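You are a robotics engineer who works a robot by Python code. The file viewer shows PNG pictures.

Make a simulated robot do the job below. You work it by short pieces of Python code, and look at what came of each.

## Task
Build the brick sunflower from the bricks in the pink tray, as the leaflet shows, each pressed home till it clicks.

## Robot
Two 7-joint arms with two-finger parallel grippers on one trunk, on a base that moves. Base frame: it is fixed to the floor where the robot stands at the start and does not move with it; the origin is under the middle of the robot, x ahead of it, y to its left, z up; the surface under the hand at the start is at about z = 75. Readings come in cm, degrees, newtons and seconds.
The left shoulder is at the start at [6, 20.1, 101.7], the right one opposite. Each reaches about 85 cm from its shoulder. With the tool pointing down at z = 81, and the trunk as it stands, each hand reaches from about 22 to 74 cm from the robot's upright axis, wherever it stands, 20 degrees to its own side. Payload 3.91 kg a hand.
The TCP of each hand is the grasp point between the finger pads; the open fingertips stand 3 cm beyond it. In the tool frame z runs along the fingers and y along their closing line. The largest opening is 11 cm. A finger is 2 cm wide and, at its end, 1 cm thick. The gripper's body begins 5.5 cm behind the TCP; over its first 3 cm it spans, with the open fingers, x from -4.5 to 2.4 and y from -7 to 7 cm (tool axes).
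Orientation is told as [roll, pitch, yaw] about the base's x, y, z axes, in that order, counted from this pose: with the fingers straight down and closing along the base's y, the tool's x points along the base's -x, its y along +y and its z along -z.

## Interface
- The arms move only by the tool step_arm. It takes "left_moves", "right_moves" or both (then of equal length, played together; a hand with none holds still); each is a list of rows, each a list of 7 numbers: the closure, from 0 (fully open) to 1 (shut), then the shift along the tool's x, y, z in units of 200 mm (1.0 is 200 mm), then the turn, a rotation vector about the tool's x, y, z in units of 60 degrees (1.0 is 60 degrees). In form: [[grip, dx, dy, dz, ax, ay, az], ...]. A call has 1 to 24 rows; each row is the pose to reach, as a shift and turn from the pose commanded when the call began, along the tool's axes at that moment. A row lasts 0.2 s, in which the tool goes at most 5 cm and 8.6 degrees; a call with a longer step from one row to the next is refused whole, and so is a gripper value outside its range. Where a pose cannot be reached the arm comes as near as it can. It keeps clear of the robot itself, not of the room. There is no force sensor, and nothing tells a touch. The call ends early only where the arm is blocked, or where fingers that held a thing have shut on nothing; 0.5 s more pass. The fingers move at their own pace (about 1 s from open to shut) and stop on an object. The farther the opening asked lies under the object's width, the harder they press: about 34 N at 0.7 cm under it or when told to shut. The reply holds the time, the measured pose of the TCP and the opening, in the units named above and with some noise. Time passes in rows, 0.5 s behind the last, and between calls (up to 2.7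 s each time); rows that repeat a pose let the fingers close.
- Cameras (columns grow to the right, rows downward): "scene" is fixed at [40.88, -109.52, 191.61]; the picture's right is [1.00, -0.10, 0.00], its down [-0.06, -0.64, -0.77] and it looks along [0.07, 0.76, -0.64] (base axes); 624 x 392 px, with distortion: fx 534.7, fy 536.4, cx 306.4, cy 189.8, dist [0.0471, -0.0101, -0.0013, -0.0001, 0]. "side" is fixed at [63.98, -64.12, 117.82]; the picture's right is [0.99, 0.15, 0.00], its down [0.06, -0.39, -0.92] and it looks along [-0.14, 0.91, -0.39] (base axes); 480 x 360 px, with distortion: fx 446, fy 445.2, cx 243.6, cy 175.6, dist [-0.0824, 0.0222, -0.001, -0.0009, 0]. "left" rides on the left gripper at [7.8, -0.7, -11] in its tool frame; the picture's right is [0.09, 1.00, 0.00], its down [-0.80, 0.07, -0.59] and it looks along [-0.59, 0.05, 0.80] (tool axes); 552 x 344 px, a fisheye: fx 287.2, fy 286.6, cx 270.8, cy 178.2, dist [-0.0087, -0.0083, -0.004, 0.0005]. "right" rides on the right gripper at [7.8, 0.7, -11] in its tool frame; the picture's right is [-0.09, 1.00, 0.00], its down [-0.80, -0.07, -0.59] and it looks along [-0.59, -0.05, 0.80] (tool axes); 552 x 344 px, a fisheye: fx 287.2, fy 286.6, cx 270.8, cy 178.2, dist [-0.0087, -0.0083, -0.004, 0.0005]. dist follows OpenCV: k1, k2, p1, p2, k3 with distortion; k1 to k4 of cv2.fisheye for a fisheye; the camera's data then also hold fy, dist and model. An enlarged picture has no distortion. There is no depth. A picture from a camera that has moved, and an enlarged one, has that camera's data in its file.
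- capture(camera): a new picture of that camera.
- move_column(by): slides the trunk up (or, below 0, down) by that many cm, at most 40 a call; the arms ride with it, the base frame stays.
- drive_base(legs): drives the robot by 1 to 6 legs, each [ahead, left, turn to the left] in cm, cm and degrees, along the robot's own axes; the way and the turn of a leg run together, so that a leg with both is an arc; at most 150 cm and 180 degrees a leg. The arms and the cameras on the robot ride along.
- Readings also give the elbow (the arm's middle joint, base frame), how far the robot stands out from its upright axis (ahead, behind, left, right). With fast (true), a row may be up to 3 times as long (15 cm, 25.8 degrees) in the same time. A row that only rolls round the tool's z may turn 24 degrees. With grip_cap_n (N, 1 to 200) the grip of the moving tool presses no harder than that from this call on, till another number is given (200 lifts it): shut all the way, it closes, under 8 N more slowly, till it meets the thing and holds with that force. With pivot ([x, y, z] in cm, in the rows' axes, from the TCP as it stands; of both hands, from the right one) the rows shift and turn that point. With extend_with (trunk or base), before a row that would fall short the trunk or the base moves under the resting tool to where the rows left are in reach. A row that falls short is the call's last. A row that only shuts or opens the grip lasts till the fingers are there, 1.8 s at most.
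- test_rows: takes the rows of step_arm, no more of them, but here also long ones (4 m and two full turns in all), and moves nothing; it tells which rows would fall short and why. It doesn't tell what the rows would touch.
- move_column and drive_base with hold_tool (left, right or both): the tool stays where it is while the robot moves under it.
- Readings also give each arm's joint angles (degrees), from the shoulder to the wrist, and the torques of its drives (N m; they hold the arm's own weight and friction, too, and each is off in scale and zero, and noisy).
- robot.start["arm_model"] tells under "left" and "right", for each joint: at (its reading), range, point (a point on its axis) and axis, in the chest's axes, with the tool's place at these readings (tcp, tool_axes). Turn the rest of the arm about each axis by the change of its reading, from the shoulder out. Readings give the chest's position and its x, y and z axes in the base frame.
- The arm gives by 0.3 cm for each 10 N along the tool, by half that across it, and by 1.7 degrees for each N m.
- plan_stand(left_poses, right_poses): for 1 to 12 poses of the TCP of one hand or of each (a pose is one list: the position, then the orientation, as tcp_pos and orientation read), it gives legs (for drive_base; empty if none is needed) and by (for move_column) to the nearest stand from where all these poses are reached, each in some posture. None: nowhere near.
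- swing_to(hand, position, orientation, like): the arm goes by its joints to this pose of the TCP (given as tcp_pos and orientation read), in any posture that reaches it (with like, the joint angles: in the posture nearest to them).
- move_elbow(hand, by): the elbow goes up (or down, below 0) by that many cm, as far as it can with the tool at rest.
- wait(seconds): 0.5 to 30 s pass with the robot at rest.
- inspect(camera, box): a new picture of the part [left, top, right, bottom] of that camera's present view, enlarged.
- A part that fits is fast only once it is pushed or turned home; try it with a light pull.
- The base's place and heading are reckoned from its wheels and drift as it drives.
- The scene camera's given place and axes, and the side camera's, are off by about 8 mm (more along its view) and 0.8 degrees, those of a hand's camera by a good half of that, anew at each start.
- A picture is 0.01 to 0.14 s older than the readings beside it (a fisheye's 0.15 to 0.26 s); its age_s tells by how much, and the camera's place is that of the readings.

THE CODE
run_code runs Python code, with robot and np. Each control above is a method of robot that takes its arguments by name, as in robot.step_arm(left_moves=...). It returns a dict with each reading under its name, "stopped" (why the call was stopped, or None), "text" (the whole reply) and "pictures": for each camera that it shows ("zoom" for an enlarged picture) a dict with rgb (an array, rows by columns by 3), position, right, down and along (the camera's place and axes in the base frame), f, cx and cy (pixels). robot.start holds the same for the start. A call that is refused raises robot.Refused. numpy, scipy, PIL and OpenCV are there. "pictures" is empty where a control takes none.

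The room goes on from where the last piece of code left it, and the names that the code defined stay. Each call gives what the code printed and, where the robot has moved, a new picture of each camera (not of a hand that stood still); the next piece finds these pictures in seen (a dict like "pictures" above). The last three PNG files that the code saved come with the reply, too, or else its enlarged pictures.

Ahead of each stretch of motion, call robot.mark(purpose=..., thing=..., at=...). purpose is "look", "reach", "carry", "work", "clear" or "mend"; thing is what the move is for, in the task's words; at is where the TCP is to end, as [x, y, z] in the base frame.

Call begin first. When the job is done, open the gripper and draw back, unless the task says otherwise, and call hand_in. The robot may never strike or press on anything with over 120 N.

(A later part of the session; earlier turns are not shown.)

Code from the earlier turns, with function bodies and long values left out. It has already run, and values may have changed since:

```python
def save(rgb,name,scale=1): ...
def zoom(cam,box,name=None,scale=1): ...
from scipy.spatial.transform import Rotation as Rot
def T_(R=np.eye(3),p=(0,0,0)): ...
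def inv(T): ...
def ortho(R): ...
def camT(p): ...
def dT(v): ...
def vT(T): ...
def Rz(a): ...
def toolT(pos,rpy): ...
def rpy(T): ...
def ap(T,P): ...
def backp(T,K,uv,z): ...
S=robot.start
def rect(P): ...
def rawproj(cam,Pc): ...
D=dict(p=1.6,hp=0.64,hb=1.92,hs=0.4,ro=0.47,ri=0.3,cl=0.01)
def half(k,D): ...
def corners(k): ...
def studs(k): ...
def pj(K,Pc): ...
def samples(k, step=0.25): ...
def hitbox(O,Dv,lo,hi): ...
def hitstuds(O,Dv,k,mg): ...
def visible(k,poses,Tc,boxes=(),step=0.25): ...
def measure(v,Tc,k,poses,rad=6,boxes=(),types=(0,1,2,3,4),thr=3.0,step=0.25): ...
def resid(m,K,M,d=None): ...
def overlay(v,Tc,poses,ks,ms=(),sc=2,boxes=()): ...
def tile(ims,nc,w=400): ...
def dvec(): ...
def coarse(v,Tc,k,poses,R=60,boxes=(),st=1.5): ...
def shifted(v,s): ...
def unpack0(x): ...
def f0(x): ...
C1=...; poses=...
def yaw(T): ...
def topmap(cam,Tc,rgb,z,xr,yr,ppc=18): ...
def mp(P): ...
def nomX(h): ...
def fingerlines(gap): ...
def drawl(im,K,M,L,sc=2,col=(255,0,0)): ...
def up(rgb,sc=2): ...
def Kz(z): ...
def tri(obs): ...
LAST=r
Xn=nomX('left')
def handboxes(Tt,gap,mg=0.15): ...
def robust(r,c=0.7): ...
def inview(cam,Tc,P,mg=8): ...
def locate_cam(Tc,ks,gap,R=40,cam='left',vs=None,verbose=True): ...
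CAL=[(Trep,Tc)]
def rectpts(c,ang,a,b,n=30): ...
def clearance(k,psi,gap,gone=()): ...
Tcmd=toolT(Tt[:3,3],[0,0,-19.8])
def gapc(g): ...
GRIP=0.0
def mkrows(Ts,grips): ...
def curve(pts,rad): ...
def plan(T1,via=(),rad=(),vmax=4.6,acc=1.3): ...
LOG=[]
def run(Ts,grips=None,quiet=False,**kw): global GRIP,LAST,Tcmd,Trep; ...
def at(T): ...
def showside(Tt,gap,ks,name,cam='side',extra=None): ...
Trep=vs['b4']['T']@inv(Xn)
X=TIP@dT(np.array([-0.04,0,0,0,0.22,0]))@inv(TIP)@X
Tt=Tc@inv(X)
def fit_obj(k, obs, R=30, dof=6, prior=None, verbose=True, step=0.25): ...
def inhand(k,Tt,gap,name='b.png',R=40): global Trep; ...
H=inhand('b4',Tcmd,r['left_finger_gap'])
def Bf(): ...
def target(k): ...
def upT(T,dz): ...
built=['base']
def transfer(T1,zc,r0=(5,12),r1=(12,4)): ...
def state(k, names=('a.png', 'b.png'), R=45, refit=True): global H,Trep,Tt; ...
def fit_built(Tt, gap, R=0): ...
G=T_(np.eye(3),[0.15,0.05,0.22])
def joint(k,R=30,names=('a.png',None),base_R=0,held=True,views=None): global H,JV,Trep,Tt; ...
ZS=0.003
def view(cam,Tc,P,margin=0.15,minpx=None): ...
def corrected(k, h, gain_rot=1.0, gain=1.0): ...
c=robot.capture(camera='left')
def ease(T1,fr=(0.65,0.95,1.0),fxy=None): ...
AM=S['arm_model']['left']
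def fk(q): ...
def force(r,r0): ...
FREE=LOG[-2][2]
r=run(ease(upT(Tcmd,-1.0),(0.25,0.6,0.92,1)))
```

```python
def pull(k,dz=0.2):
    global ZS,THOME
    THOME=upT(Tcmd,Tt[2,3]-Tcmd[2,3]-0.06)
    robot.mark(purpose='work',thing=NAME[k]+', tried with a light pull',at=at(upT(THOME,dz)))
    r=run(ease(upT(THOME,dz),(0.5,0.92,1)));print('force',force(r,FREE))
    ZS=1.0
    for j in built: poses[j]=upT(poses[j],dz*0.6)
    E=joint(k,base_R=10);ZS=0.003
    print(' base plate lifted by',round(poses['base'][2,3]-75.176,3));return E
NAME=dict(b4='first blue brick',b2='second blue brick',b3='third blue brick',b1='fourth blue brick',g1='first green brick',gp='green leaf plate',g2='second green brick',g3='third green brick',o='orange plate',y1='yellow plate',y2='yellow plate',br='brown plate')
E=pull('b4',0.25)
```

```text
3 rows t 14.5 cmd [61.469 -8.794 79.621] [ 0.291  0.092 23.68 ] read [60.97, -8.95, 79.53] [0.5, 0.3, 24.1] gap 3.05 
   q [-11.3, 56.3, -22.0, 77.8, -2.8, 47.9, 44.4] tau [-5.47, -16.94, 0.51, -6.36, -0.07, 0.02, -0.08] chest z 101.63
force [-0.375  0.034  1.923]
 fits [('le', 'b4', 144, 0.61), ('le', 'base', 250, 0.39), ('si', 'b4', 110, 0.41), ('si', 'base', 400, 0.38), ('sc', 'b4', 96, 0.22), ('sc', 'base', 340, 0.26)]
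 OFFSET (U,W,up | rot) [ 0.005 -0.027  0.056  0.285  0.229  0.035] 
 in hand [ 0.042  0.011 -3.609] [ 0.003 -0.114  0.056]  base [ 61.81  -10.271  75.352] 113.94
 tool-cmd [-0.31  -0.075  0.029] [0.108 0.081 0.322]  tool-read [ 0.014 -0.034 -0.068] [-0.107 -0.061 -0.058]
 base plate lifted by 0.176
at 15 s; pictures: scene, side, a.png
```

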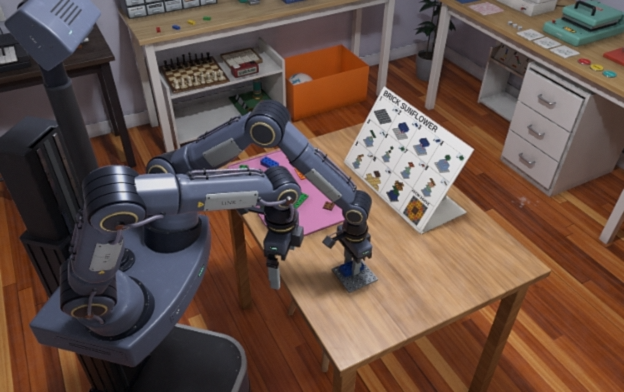

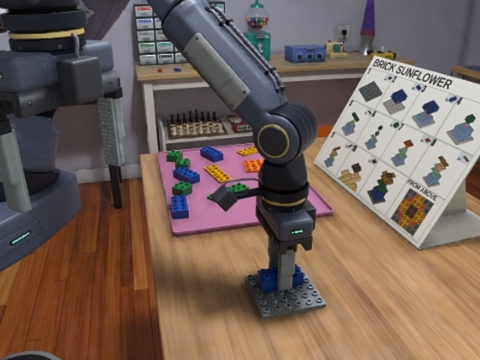

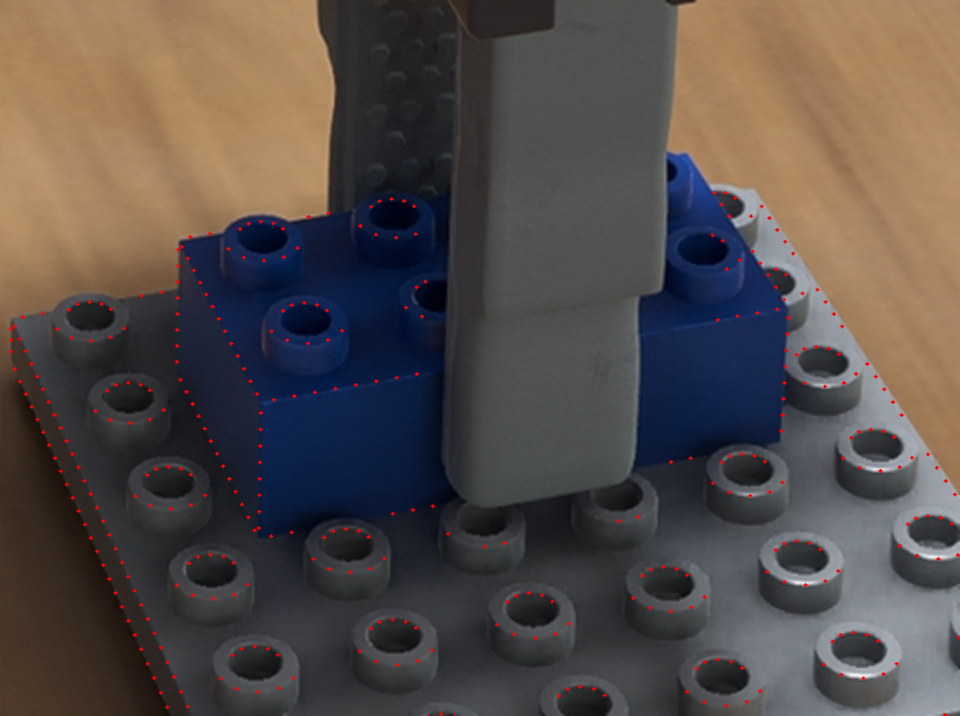

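```python
def grasp_pose(k,psi,tip,off=0): return toolT([*(poses[k][:2,3]+Rz(psi)[:2,0]*off),75.578+tip+3],[0,0,psi])
def snap(k,psi): return psi+((yaw(poses[k])-psi+45)%90-45)
def settle(k):
    global built
    poses['base'][2,3]=75.176
    if k not in built: built.append(k)
    for j in built[1:]: poses[j]=target(j)
def release(k,w):
    robot.mark(purpose='clear',thing=NAME[k],at=at(THOME))
    run([THOME,THOME],[GRIP,gapc(w)],quiet=True);settle(k)
def look_pick(k,R=50):
    global Tt,Trep
    gap=LAST['left_finger_gap']
    z=zoom('left',[200,100,300,200]);Trep=camT(z)@inv(Xn)
    Tc,vs,ms=locate_cam(G@Trep@X,[j for j in poses if j not in built],gap,R=R);Tt=Tc@inv(X);CAL.append((Trep,Tc))
    print(' tool-cmd',Tt[:3,3]-Tcmd[:3,3],rpy(Tt)-rpy(Tcmd),' tool-rep',Tt[:3,3]-(G@Trep)[:3,3],rpy(Tt)-rpy(Trep))
    showside(Tt,gap,[k],'a.png')
def reach(k,psi,tip,gap,zc,hover=None,r0=(4,12),off=0):
    global TG
    TG=grasp_pose(k,snap(k,psi),tip,off);T1=TG.copy();T1[2,3]=hover or (75.578+half(k,D)[2]+0.45+1.0+3)
    robot.mark(purpose='reach',thing=NAME[k]+' in the pink tray',at=at(TG))
    Ts=transfer(T1,zc,r0=r0,r1=(12,3.5));n=len(Ts)
    run(Ts,list(GRIP+(gapc(gap)-GRIP)*np.clip((np.arange(n)-2)/4,0,1)))
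    look_pick(k)
release('b4',4.6)
Tcmd[:3,3]+=[-0.2,-0.03,0]
reach('b2',51.5,0.8,8.0,(86,86))
fit_built(Tt,8,R=10);settle('b4')
```

```text
15 rows t 18.8 cmd [36.607 27.769 81.922] [ 0.     0.    51.505] read [36.35, 27.97, 81.76] [0.0, 0.2, 51.5] gap 8.0 
   q [26.7, 17.2, -37.8, 122.9, 2.6, 25.6, 7.5] tau [-1.94, -9.28, 0.11, -3.92, -0.16, 0.04, -0.01] chest z 101.57
cam fit {'g1': ((4, 5), 89, 0.71), 'b2': ((1, 1), 177, 0.35), 'g2': ((-1, -2), 45, 0.37), 'g3': ((-4, -3), 51, 0.29), 'y1': ((2, -1), 140, 0.29), 'gp': ((7, 2), 201, 0.24)}
 tool-cmd [-0.101  0.092  0.226] [ 0.001  0.003 -0.033]  tool-rep [-0.037 -0.08   0.121] [-0.078 -0.176 -0.135]
 base plate [ 61.554 -10.209] 113.6 moved [-0.256  0.061] [1.8, 1.83]
at 19 s; pictures: scene, left, side, a.png
```

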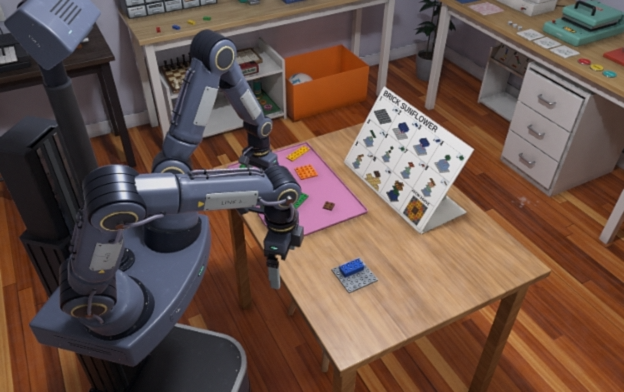

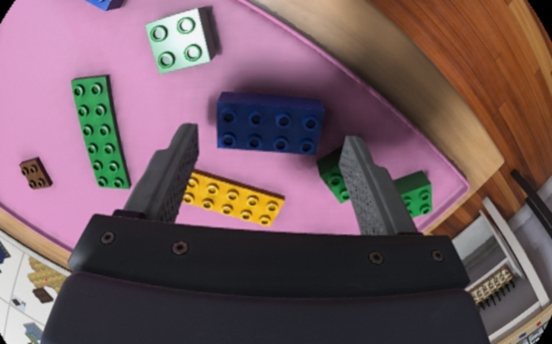

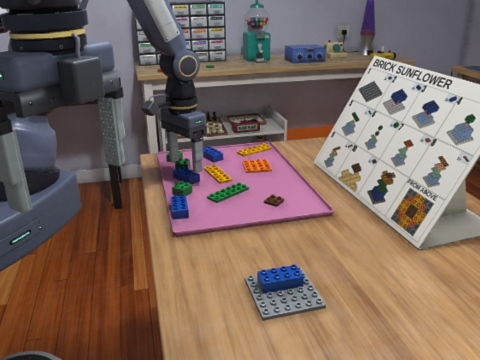

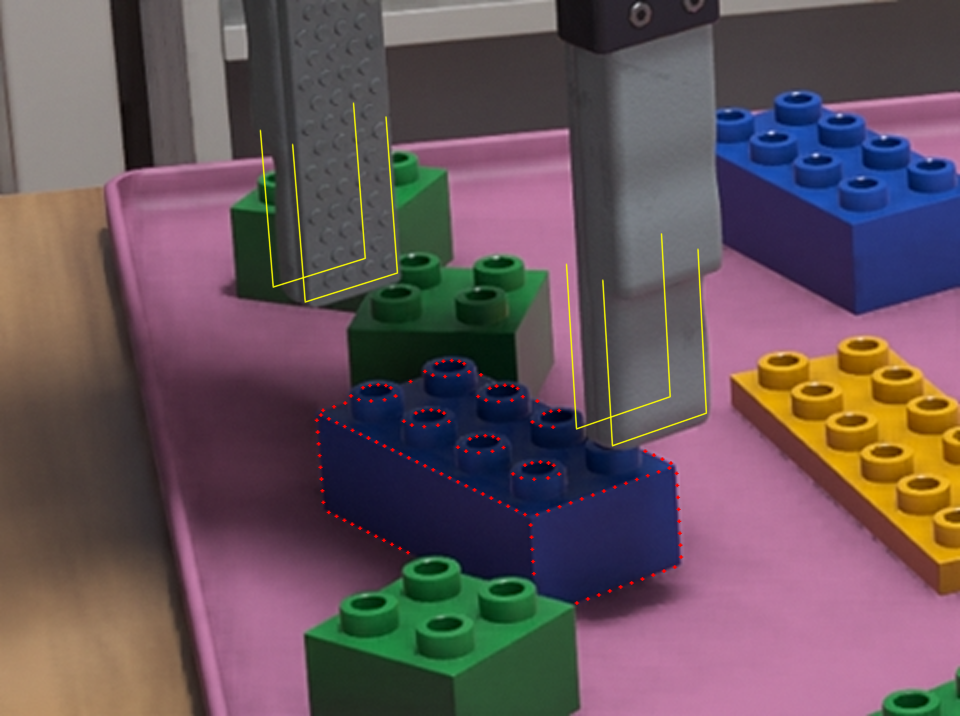

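```python
print(np.linalg.svd(poses['base'][:3,:3])[1],np.linalg.svd(Tcmd[:3,:3])[1],np.linalg.svd(X[:3,:3])[1])
def inv(T): return np.linalg.inv(T)
poses['base']=T_(Rz(114),[61.85,-10.27,75.176]);settle('b4')
fit_built(Tt,8,R=10);settle('b4')
def check_built(ks,name='b.png'):
    bx=handboxes(Tt,LAST['left_finger_gap'],0.3)
    for k in ks:
        obs=[(view(c,C1[c],ap(poses[k],corners(k)),margin=0.2),C1[c],bx) for c in('side','scene')]
        fit_obj(k,obs,R=0,verbose=False);print(k,'against its place',vT(inv(target(k))@poses[k]));poses[k]=target(k)
    v=view('side',C1['side'],np.concatenate([ap(poses[j],corners(j)) for j in built]),margin=0.03);save(v['rgb'],name,2)
check_built(['b4'])
```

```text
[1.047 0.999 0.947] [1. 1. 1.] [1. 1. 1.]
 base plate [ 61.843 -10.273] 113.47 moved [-0.007 -0.003] [0.2, 0.22]
b4 against its place [ 0.003  0.016  0.006  0.345  0.05  -0.   ]
at 19 s; pictures: b.png
```

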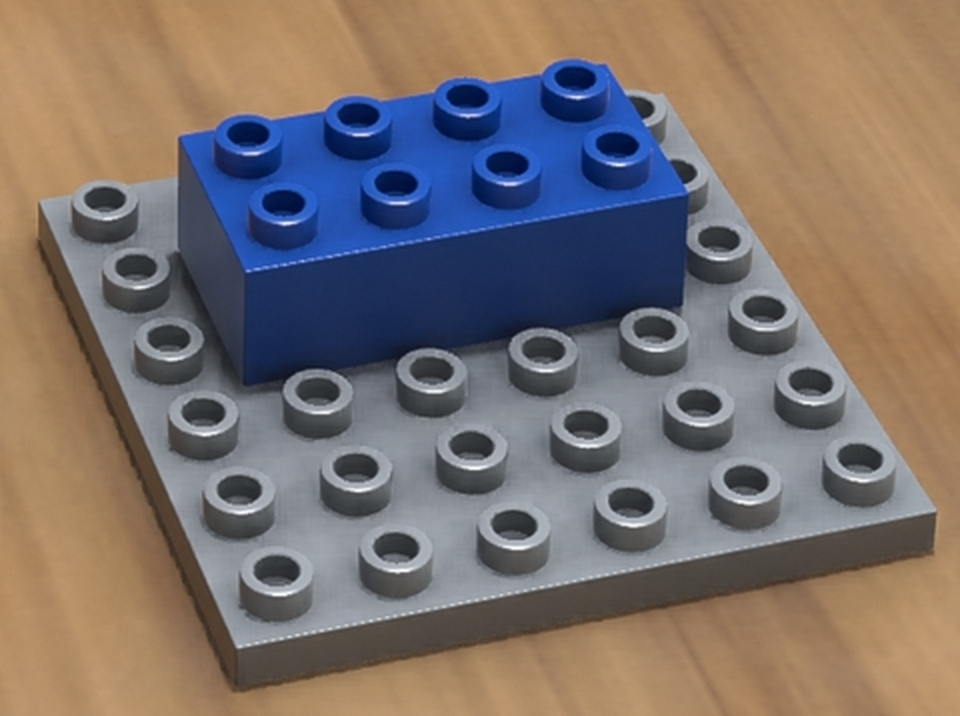

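```python
def plan(T1,via=(),rad=(),vmax=4.6,acc=1.3,tail=True):
    P=curve([Tcmd[:3,3],*via,T1[:3,3]],rad);rv=Rot.from_matrix(Tcmd[:3,:3].T@T1[:3,:3]).as_rotvec();ang=np.degrees(np.linalg.norm(rv))
    ds=np.linalg.norm(np.diff(P,axis=0),axis=1);dh=np.linalg.norm(np.diff(P[:,:2],axis=0),axis=1) if via else np.ones(len(ds))
    u=np.r_[0,np.cumsum(dh)]/dh.sum();c=np.r_[0,np.cumsum(np.maximum(ds,np.diff(u)*ang*4.6/8.2)+1e-9)];L=c[-1]
    for n in range(1,60):
        i=np.arange(n)+.5;sp=np.minimum(vmax,acc*np.minimum(i,n-i))
        if tail: sp=np.r_[sp,0.1]
        if sp.sum()>=L: break
    s=np.cumsum(sp)/sp.sum()*L
    return [T_(Tcmd[:3,:3]@Rot.from_rotvec(rv*np.interp(x,c,u)).as_matrix(),[np.interp(x,c,P[:,j]) for j in range(3)]) for x in s]
def grip(k,dz=None,**kw):
    global H
    T1=TG.copy();e=Tt[:3,3]-Tcmd[:3,3]
    if dz is not None: e[2]=dz
    T1[:3,3]-=e
    Ts=plan(T1,acc=1.0,tail=False);r=run(Ts+[T1],[GRIP]*len(Ts)+[1.0],**kw)
    H=inhand(k,TG,r['left_finger_gap'])
grip('b2',dz=0.1)
```

```text
5 rows t 21.1 cmd [36.708 27.677 79.278] [ 0.     0.    51.505] read [36.53, 27.71, 79.17] [-0.2, 0.2, 51.6] gap 6.24 
   q [32.0, 21.7, -33.1, 122.9, 7.1, 21.0, 3.6] tau [-1.85, -10.42, 0.15, -3.23, -0.04, -0.05, -0.02] chest z 101.57
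 fit b2 [(1, -3)] [(241, 0.31)]
 in hand (x ahead, z up): [-0.055  0.026 -3.816] [-89.952   0.143   0.431] rep [36.484 27.683 79.236] [-0.12   0.016 51.5  ]
at 21 s; pictures: scene, left, side, b.png
```

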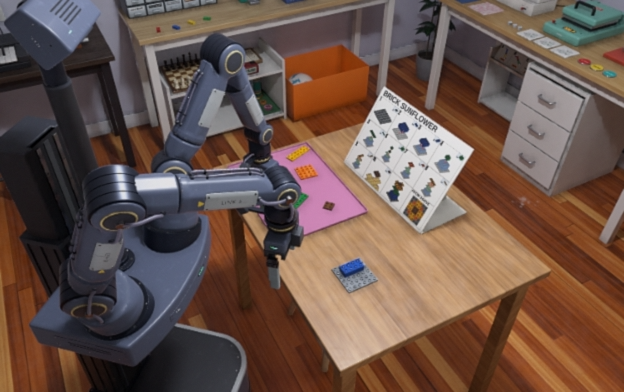

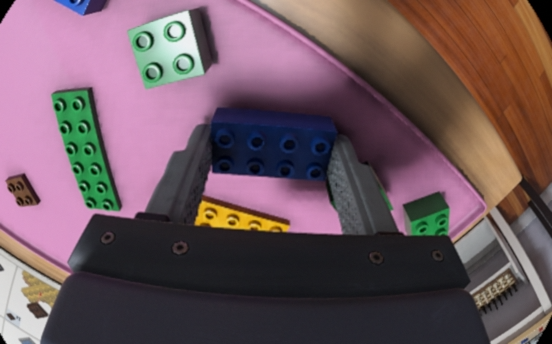

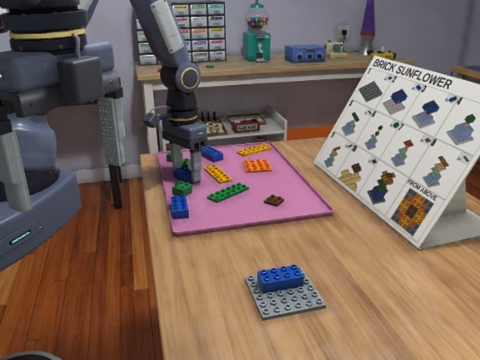

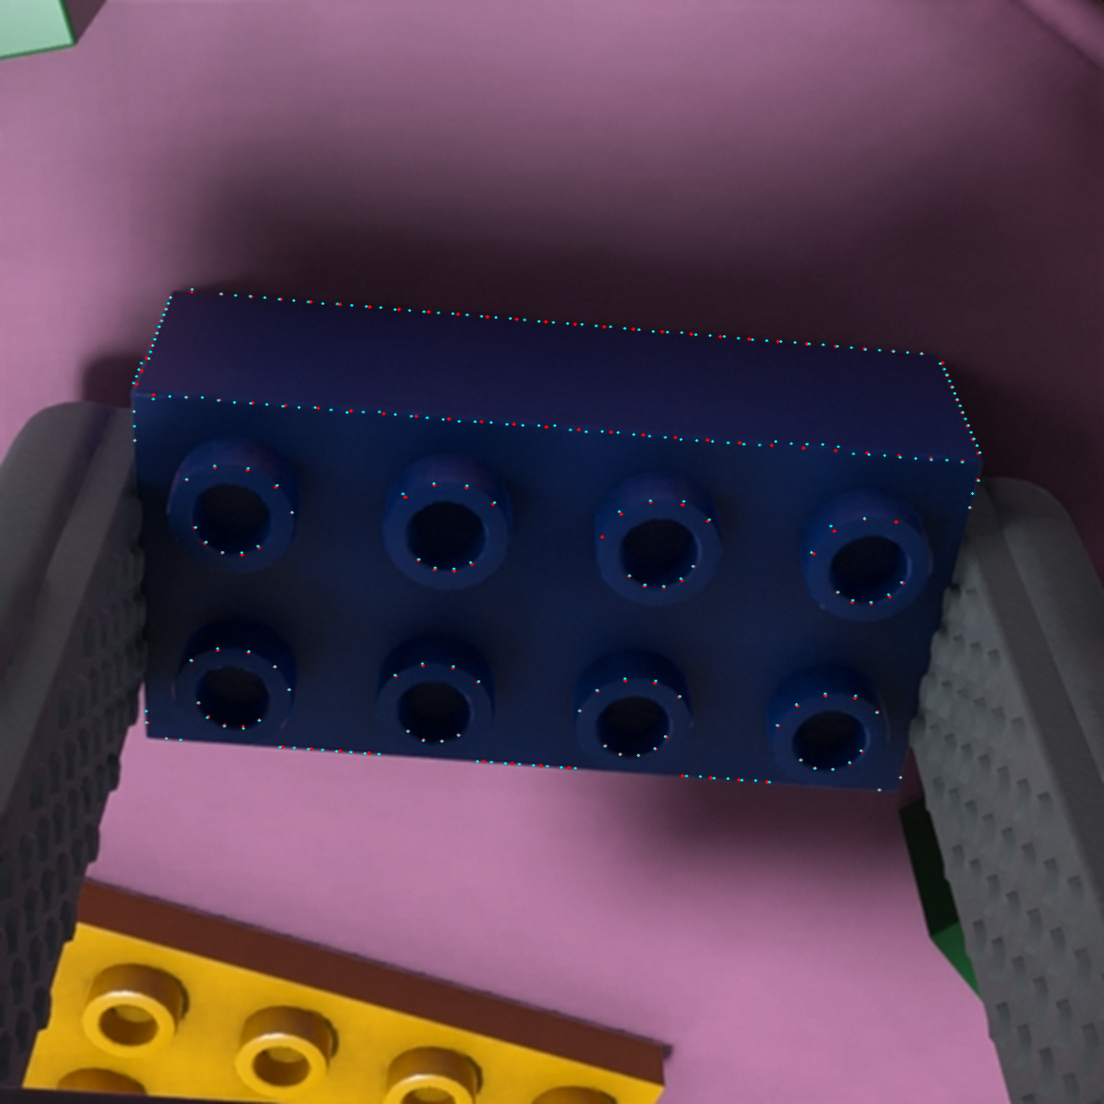

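```python
def carry(k,zc,h=1.1,off=(0,0),r0=(4.5,12),tilt=0.5):
    global FREE
    Pg=target(k);Tg=Pg@inv(H);a=rpy(Tg);R=toolT([0,0,0],[a[0]*tilt,a[1]*tilt,a[2]])[:3,:3]
    Tg=T_(R,Pg[:3,3]-R@H[:3,3]);print('goal',Tg[:3,3],rpy(Tg))
    robot.mark(purpose='carry',thing=NAME[k]+', to its place on the sunflower',at=at(Tg))
    T1=upT(Tg,h);T1[:3,3]+=Bf()[:3,:2]@np.array(off)
    Ts=transfer(T1,zc,r0=r0,r1=(12,3.5));FREE=run(Ts)
    return joint(k,names=('a.png','b.png'))
E=carry('b2',(86.5,86.5),h=1.1,off=(0,-0.7))
```

```text
goal [ 62.484 -11.695  79.624] [ -0.071  -0.216 113.427]
17 rows t 24.7 cmd [ 62.763 -12.337  80.724] [ -0.071  -0.216 113.427] read [62.59, -12.34, 80.7] [-0.1, -0.2, 113.4] gap 6.24 
   q [-22.8, 64.3, -40.8, 70.5, 19.7, 54.3, 123.5] tau [-5.81, -16.63, -0.79, -6.66, 0.0, -0.07, 0.0] chest z 101.71
 fits [('le', 'b2', 159, 0.54), ('le', 'base', 167, 0.81), ('le', 'b4', 72, 1.1), ('si', 'b2', 151, 0.3), ('si', 'b4', 52, 0.49), ('si', 'base', 297, 0.51), ('sc', 'b2', 153, 0.49), ('sc', 'base', 275, 0.31), ('sc', 'b4', 37, 0.26)]
 OFFSET (U,W,up | rot) [ 0.11  -0.587  1.279 -0.167 -0.198  0.125] 
 in hand [-0.056  0.017 -3.818] [-90.07   -0.055   0.553]  base [ 61.851 -10.281  75.176] 113.42
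 tool-cmd [0.053 0.125 0.181] [-0.071 -0.169  0.187]  tool-read [ 0.122  0.063 -0.011] [-0.053 -0.131  0.123]
at 25 s; pictures: scene, left, side, a.png, b.png
```

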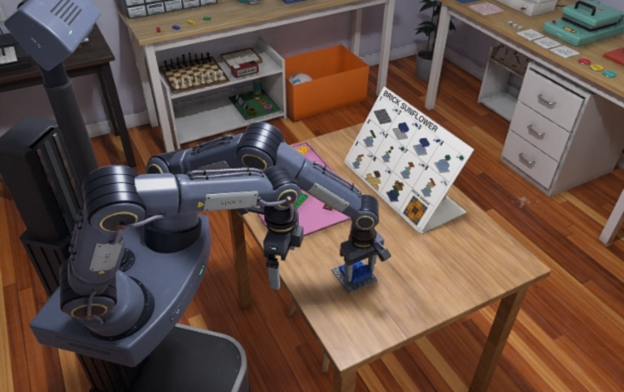

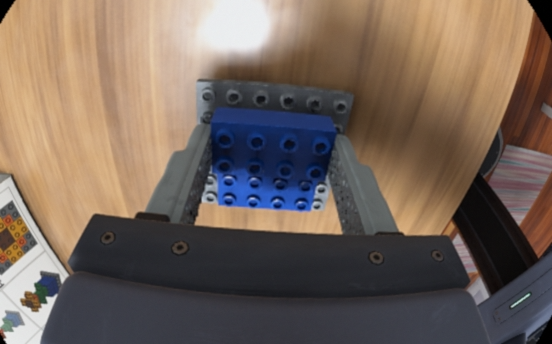

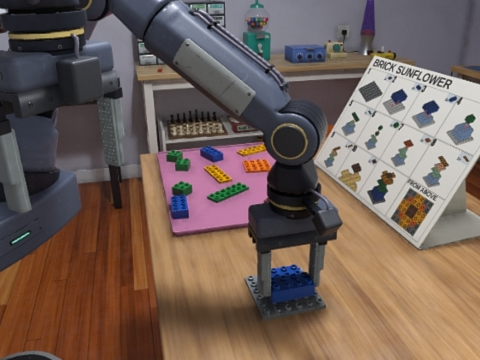

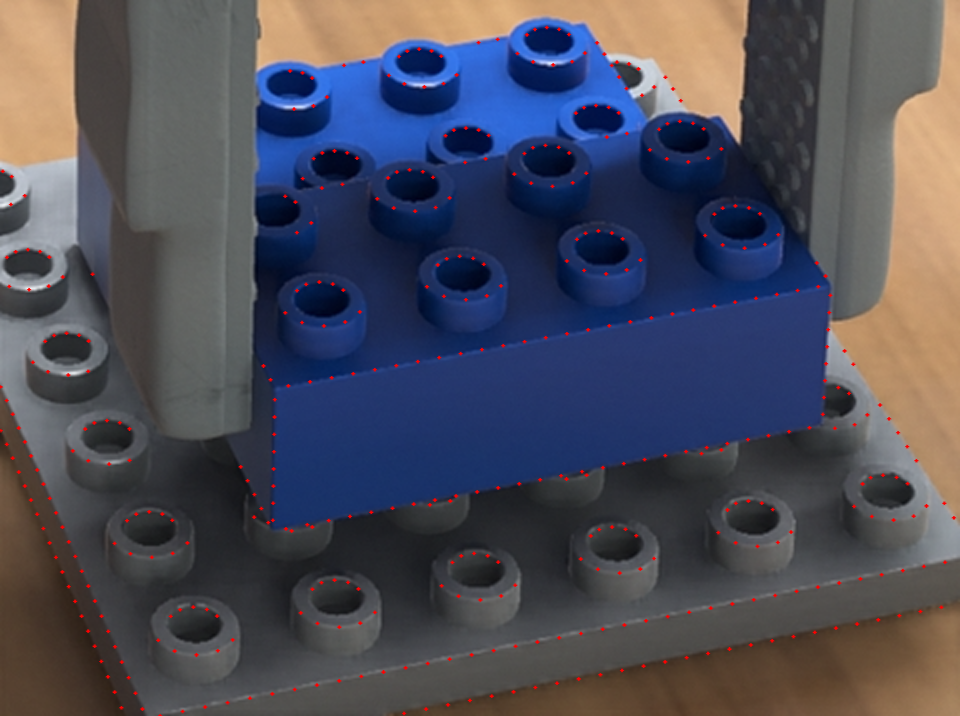

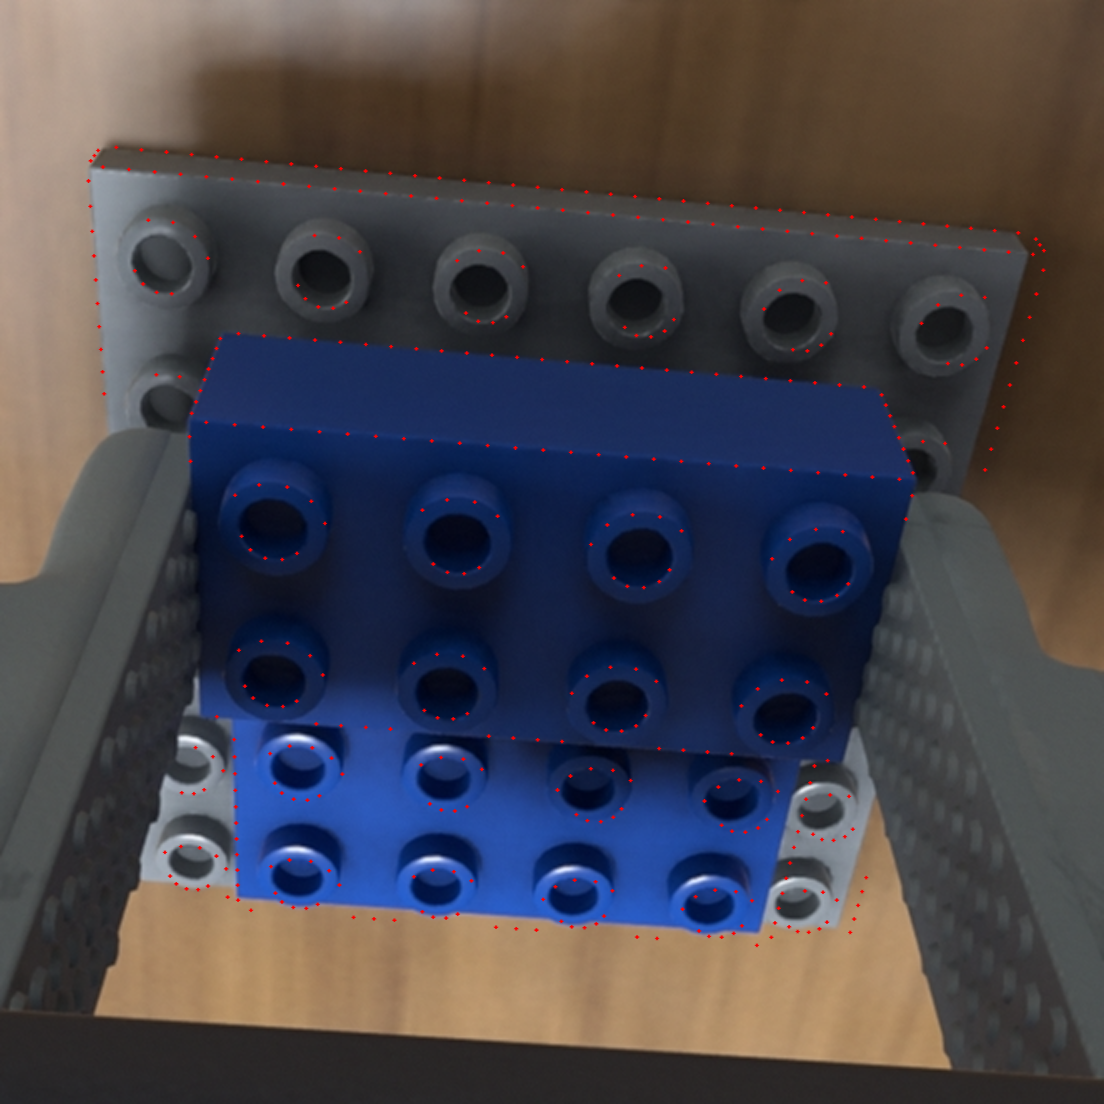

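```python
def rest():
    global LAST
    LAST=robot.wait(seconds=0.5);print('rest t',LAST['time_s'],LAST['left_tcp_pos'],LAST['left_orientation']);return LAST
FREE=rest()
E=joint('b2',names=(None,'b.png'))
```

```text
rest t 25.2 [62.58, -12.38, 80.71] [-0.1, -0.2, 113.4]
 fits [('le', 'b2', 159, 0.47), ('le', 'base', 188, 0.65), ('le', 'b4', 110, 0.27), ('si', 'b2', 147, 0.26), ('si', 'b4', 57, 0.23), ('si', 'base', 282, 0.42), ('sc', 'b2', 145, 0.22), ('sc', 'base', 272, 0.27), ('sc', 'b4', 37, 0.16)]
 OFFSET (U,W,up | rot) [ 0.041 -0.689  1.297 -0.264 -0.098  0.08 ] 
 in hand [-0.059  0.012 -3.804] [-90.019  -0.025   0.562]  base [ 61.844 -10.263  75.176] 113.44
 tool-cmd [0.022 0.029 0.185] [-0.002 -0.082  0.117]  tool-read [ 0.098  0.005 -0.017] [ 0.014 -0.038  0.079]
at 25 s; pictures: scene, side, b.png
```

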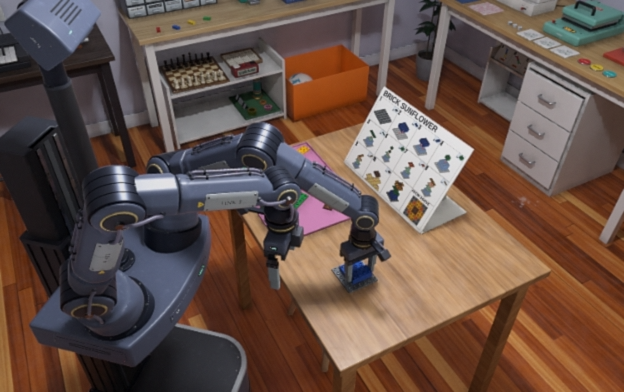

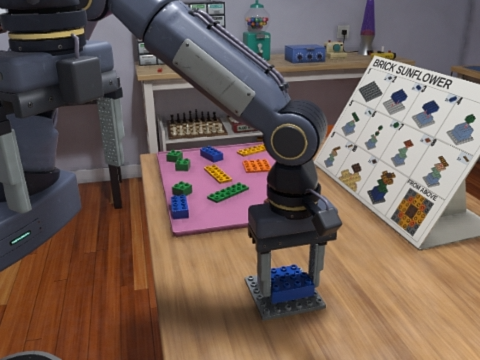

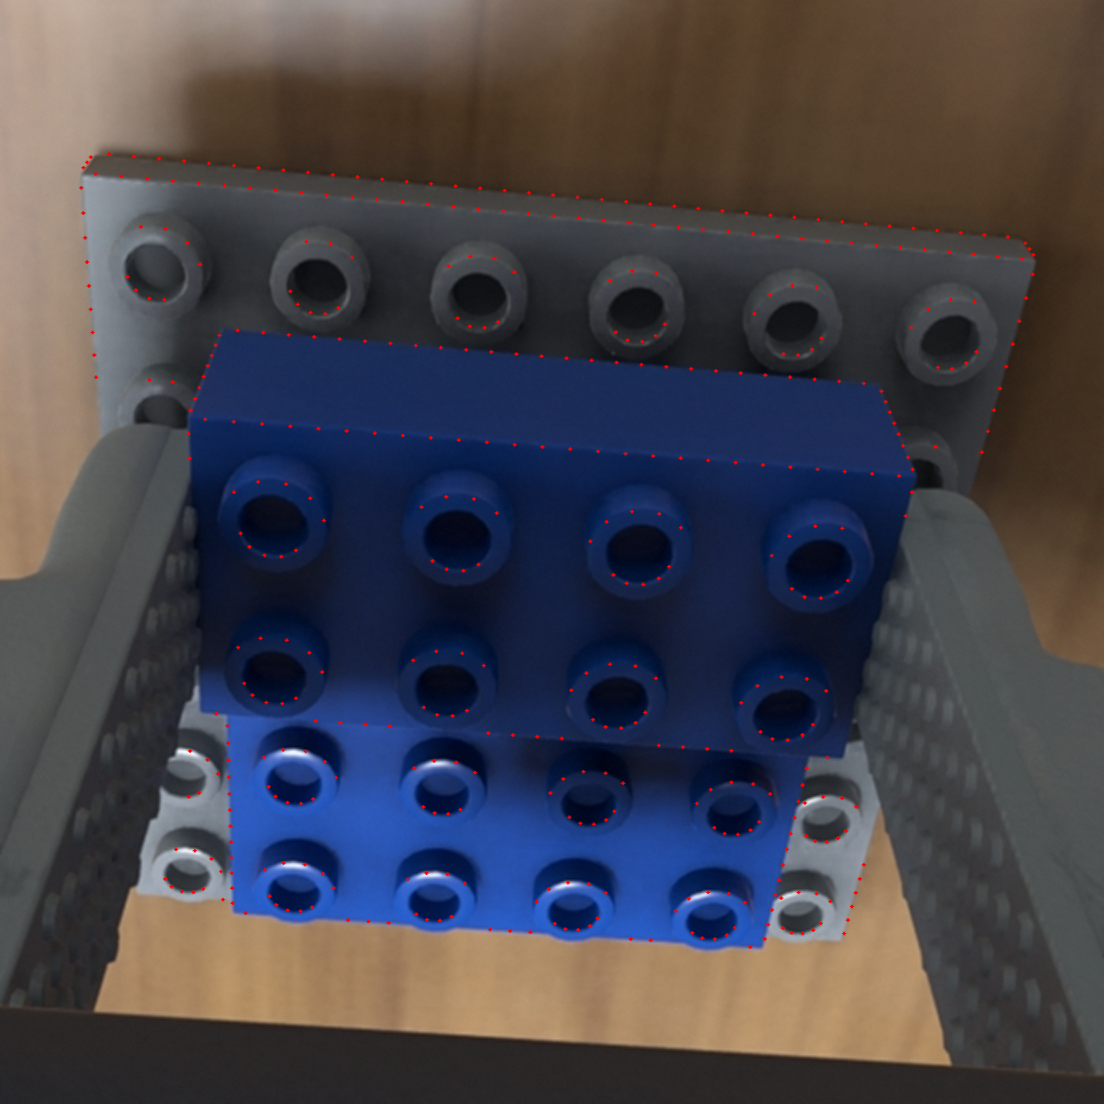

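```python
def seat(k,h=0.1,off=(0,0),fr=(0.25,0.5,0.75,1),fxy=(0.75,1,1,1),gain_rot=0.5):
    T1=corrected(k,h,gain_rot);T1[:3,3]+=Bf()[:3,:2]@np.array(off)
    run(ease(T1,fr,fxy));r=rest();print('force',force(r,FREE));return joint(k)
E=seat('b2',h=0.05,off=(0,0.02))
```

```text
4 rows t 26.4 cmd [ 62.449 -11.709  79.477] [ -0.022  -0.348 113.387] read [62.22, -11.76, 79.74] [-0.1, -0.4, 113.5] gap 6.24 
   q [-22.2, 64.8, -40.5, 71.5, 19.9, 52.9, 122.8] tau [-4.47, -12.54, -0.28, -4.41, 0.1, -0.29, -0.01] chest z 101.75
rest t 26.9 [62.22, -11.76, 79.74] [0.0, -0.4, 113.5]
force [ 0.812 -0.9   -9.523]
 fits [('le', 'b2', 156, 0.58), ('le', 'base', 181, 0.48), ('le', 'b4', 110, 0.26), ('si', 'b2', 145, 0.32), ('si', 'b4', 66, 0.31), ('si', 'base', 274, 0.4), ('sc', 'b2', 141, 0.32), ('sc', 'base', 261, 0.27), ('sc', 'b4', 25, 0.25)]
 OFFSET (U,W,up | rot) [ 0.005  0.019  0.301 -0.103 -0.032  0.004] 
 in hand [-0.054  0.008 -3.804] [-90.082  -0.06    0.544]  base [ 61.819 -10.337  75.176] 113.46
 tool-cmd [ 0.004 -0.049  0.436] [ 0.05  -0.093  0.158]  tool-read [ 0.108 -0.03  -0.006] [0.01  0.04  0.004]
at 27 s; pictures: scene, left, side, a.png
```

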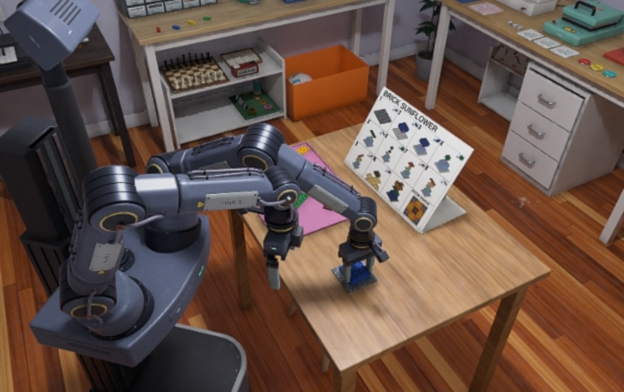

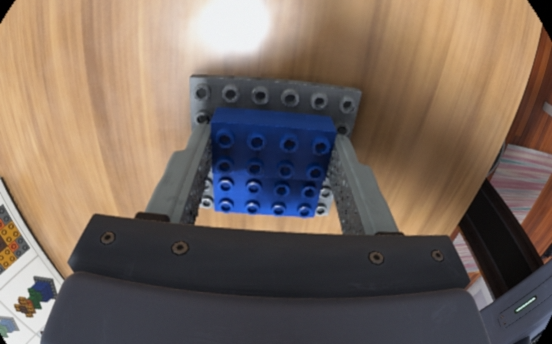

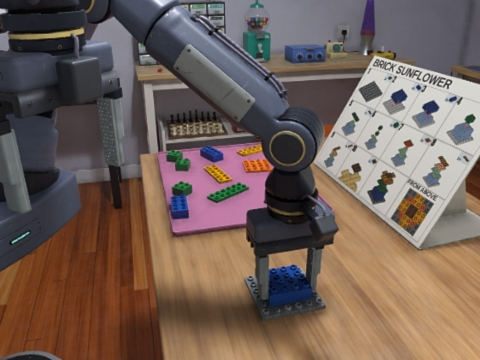

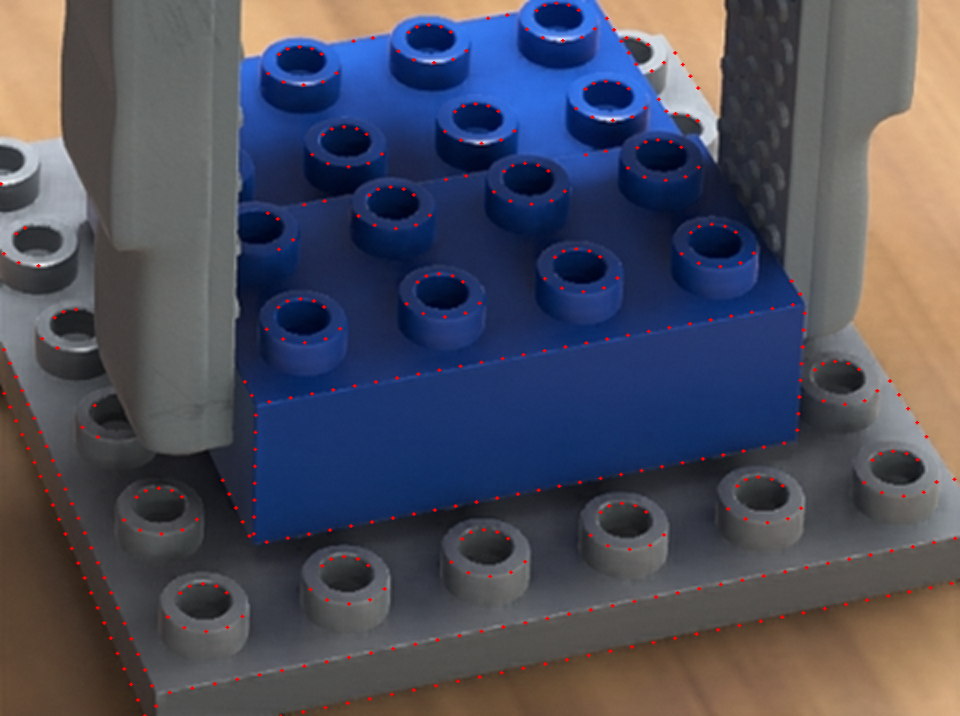

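```python
print(np.linalg.svd(poses['base'][:3,:3])[1])
def press(k,d=1.1):
    robot.mark(purpose='work',thing=NAME[k]+', pressed home',at=at(target(k)@inv(H)))
    r=run(ease(upT(Tcmd,-d),(0.25,0.6,0.92,1)));print('force',force(r,FREE));return joint(k,names=('b.png',None))
def pull(k,ez,dz=0.25):
    global ZS,THOME
    THOME=upT(Tcmd,Tt[2,3]-Tcmd[2,3]-ez)
    robot.mark(purpose='work',thing=NAME[k]+', tried with a light pull',at=at(upT(THOME,dz)))
    run(ease(upT(THOME,dz),(0.5,0.92,1)),quiet=True);r=rest();print('force',force(r,FREE))
    ZS=1.0
    for j in built: poses[j]=upT(poses[j],dz*0.6)
    E=joint(k,base_R=10);ZS=0.003
    print(' base plate lifted by',round(poses['base'][2,3]-75.176,3));return E
E=press('b2',1.1)
if E[2]<0.06: E=pull('b2',0.17)
```

```text
[1. 1. 1.]
4 rows t 27.7 cmd [ 62.449 -11.709  78.377] [ -0.022  -0.348 113.387] read [62.16, -11.75, 79.42] [0.0, -0.2, 113.5] gap 6.24 
   q [-21.7, 65.3, -40.3, 71.1, 20.0, 52.7, 122.7] tau [-1.95, -5.11, 1.42, -2.22, 0.57, -1.41, -0.14] chest z 101.78
force [  5.92   -1.473 -28.485]
 fits [('le', 'b2', 157, 0.58), ('le', 'base', 181, 0.5), ('le', 'b4', 108, 0.3), ('si', 'b2', 129, 0.4), ('si', 'b4', 72, 0.28), ('si', 'base', 256, 0.38), ('sc', 'b2', 141, 0.45), ('sc', 'base', 247, 0.25), ('sc', 'b4', 30, 0.25)]
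 OFFSET (U,W,up | rot) [ 0.005  0.019  0.008 -0.234  0.027  0.03 ] 
 in hand [-0.05   0.01  -3.809] [-90.068   0.023   0.534]  base [ 61.82  -10.338  75.176] 113.45
 tool-cmd [ 0.002 -0.046  1.248] [0.026 0.048 0.161]  tool-read [ 0.109 -0.041 -0.001] [ 0.007 -0.048 -0.002]
rest t 29.3 [62.22, -11.58, 79.43] [0.4, -0.5, 113.5]
force [ 0.072  0.054 -0.329]
 fits [('le', 'b2', 158, 0.66), ('le', 'base', 182, 0.48), ('le', 'b4', 108, 0.32), ('si', 'b2', 131, 0.39), ('si', 'b4', 72, 0.48), ('si', 'base', 259, 0.36), ('sc', 'b2', 145, 0.31), ('sc', 'base', 238, 0.33), ('sc', 'b4', 28, 0.32)]
 OFFSET (U,W,up | rot) [ 0.005  0.017  0.005 -0.167  0.23   0.105] 
 in hand [-0.057  0.013 -3.795] [-90.049   0.022   0.552]  base [ 61.844 -10.191  75.264] 113.35
 tool-cmd [ 0.04   0.106 -0.008] [ 0.231 -0.038  0.119]  tool-read [0.052 0.026 0.017] [-0.078  0.073 -0.009]
 base plate lifted by 0.088
at 29 s; pictures: scene, side, b.png, a.png
```

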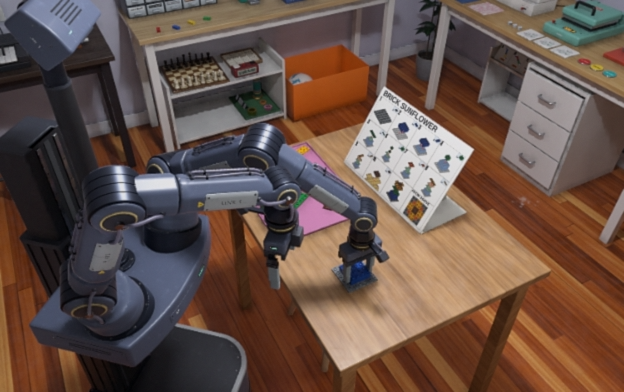

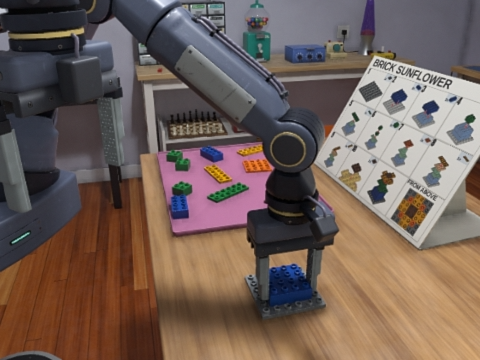

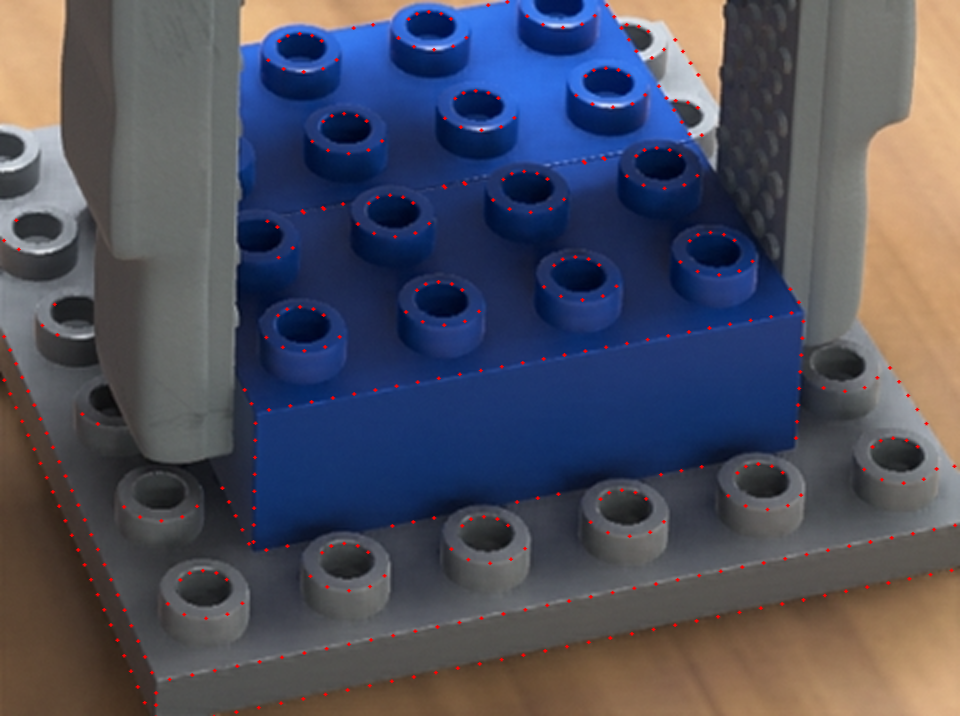

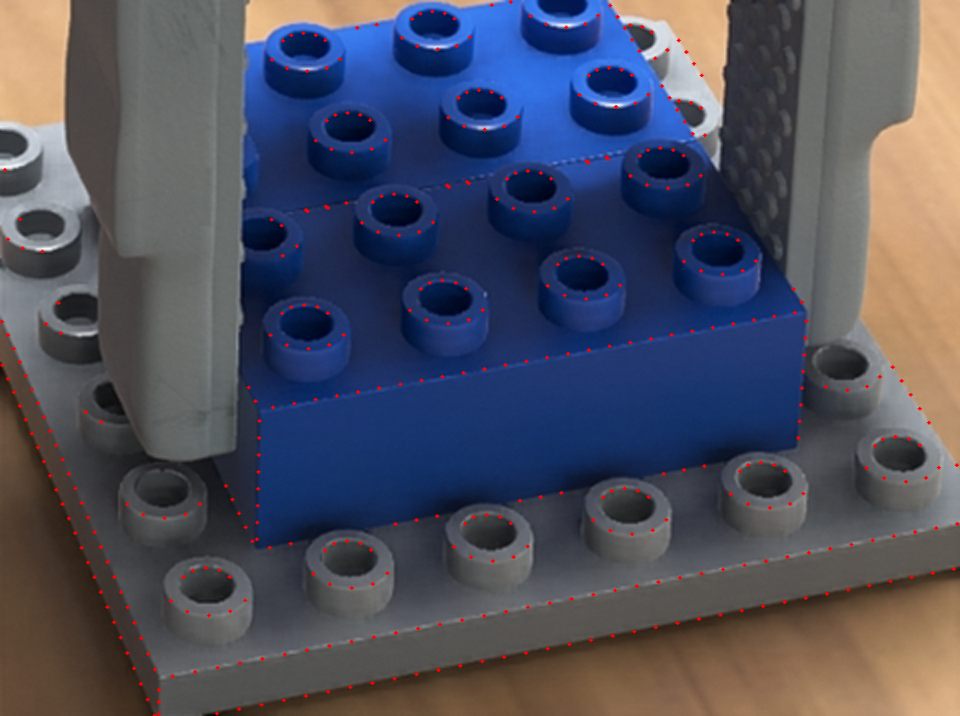

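```python
THOME=upT(THOME,0.03)
release('b2',7.8)
reach('b3',45.3,0.8,7.8,(86,86))
fit_built(Tt,8,R=10);settle('b2');check_built(['b4','b2'])
```

```text
19 rows t 34.4 cmd [39.544 42.102 81.922] [ 0.     0.    45.343] read [39.11, 42.09, 81.74] [0.0, 0.1, 45.3] gap 7.85 
   q [50.2, 27.0, -29.1, 96.0, 11.4, 41.0, -16.6] tau [-1.15, -14.01, -0.34, -5.68, -0.02, 0.03, -0.11] chest z 101.78
cam fit {'b3': ((7, 2), 179, 0.26), 'y1': ((6, 3), 216, 0.11), 'o': ((11, 3), 186, 0.26), 'y2': ((10, -1), 47, 0.3)}
 tool-cmd [-0.065  0.07   0.074] [ 0.002 -0.063 -0.033]  tool-rep [ 0.039 -0.128  0.055] [-0.091 -0.141 -0.229]
 base plate [ 61.834 -10.32 ] 113.52 moved [-0.01  -0.129] [0.19, 0.24]
b4 against its place [-0.003 -0.004  0.019  0.299  0.094  0.097]
b2 against its place [ 0.001  0.014  0.016  0.495  0.073 -0.05 ]
at 34 s; pictures: scene, left, side, a.png, b.png
```

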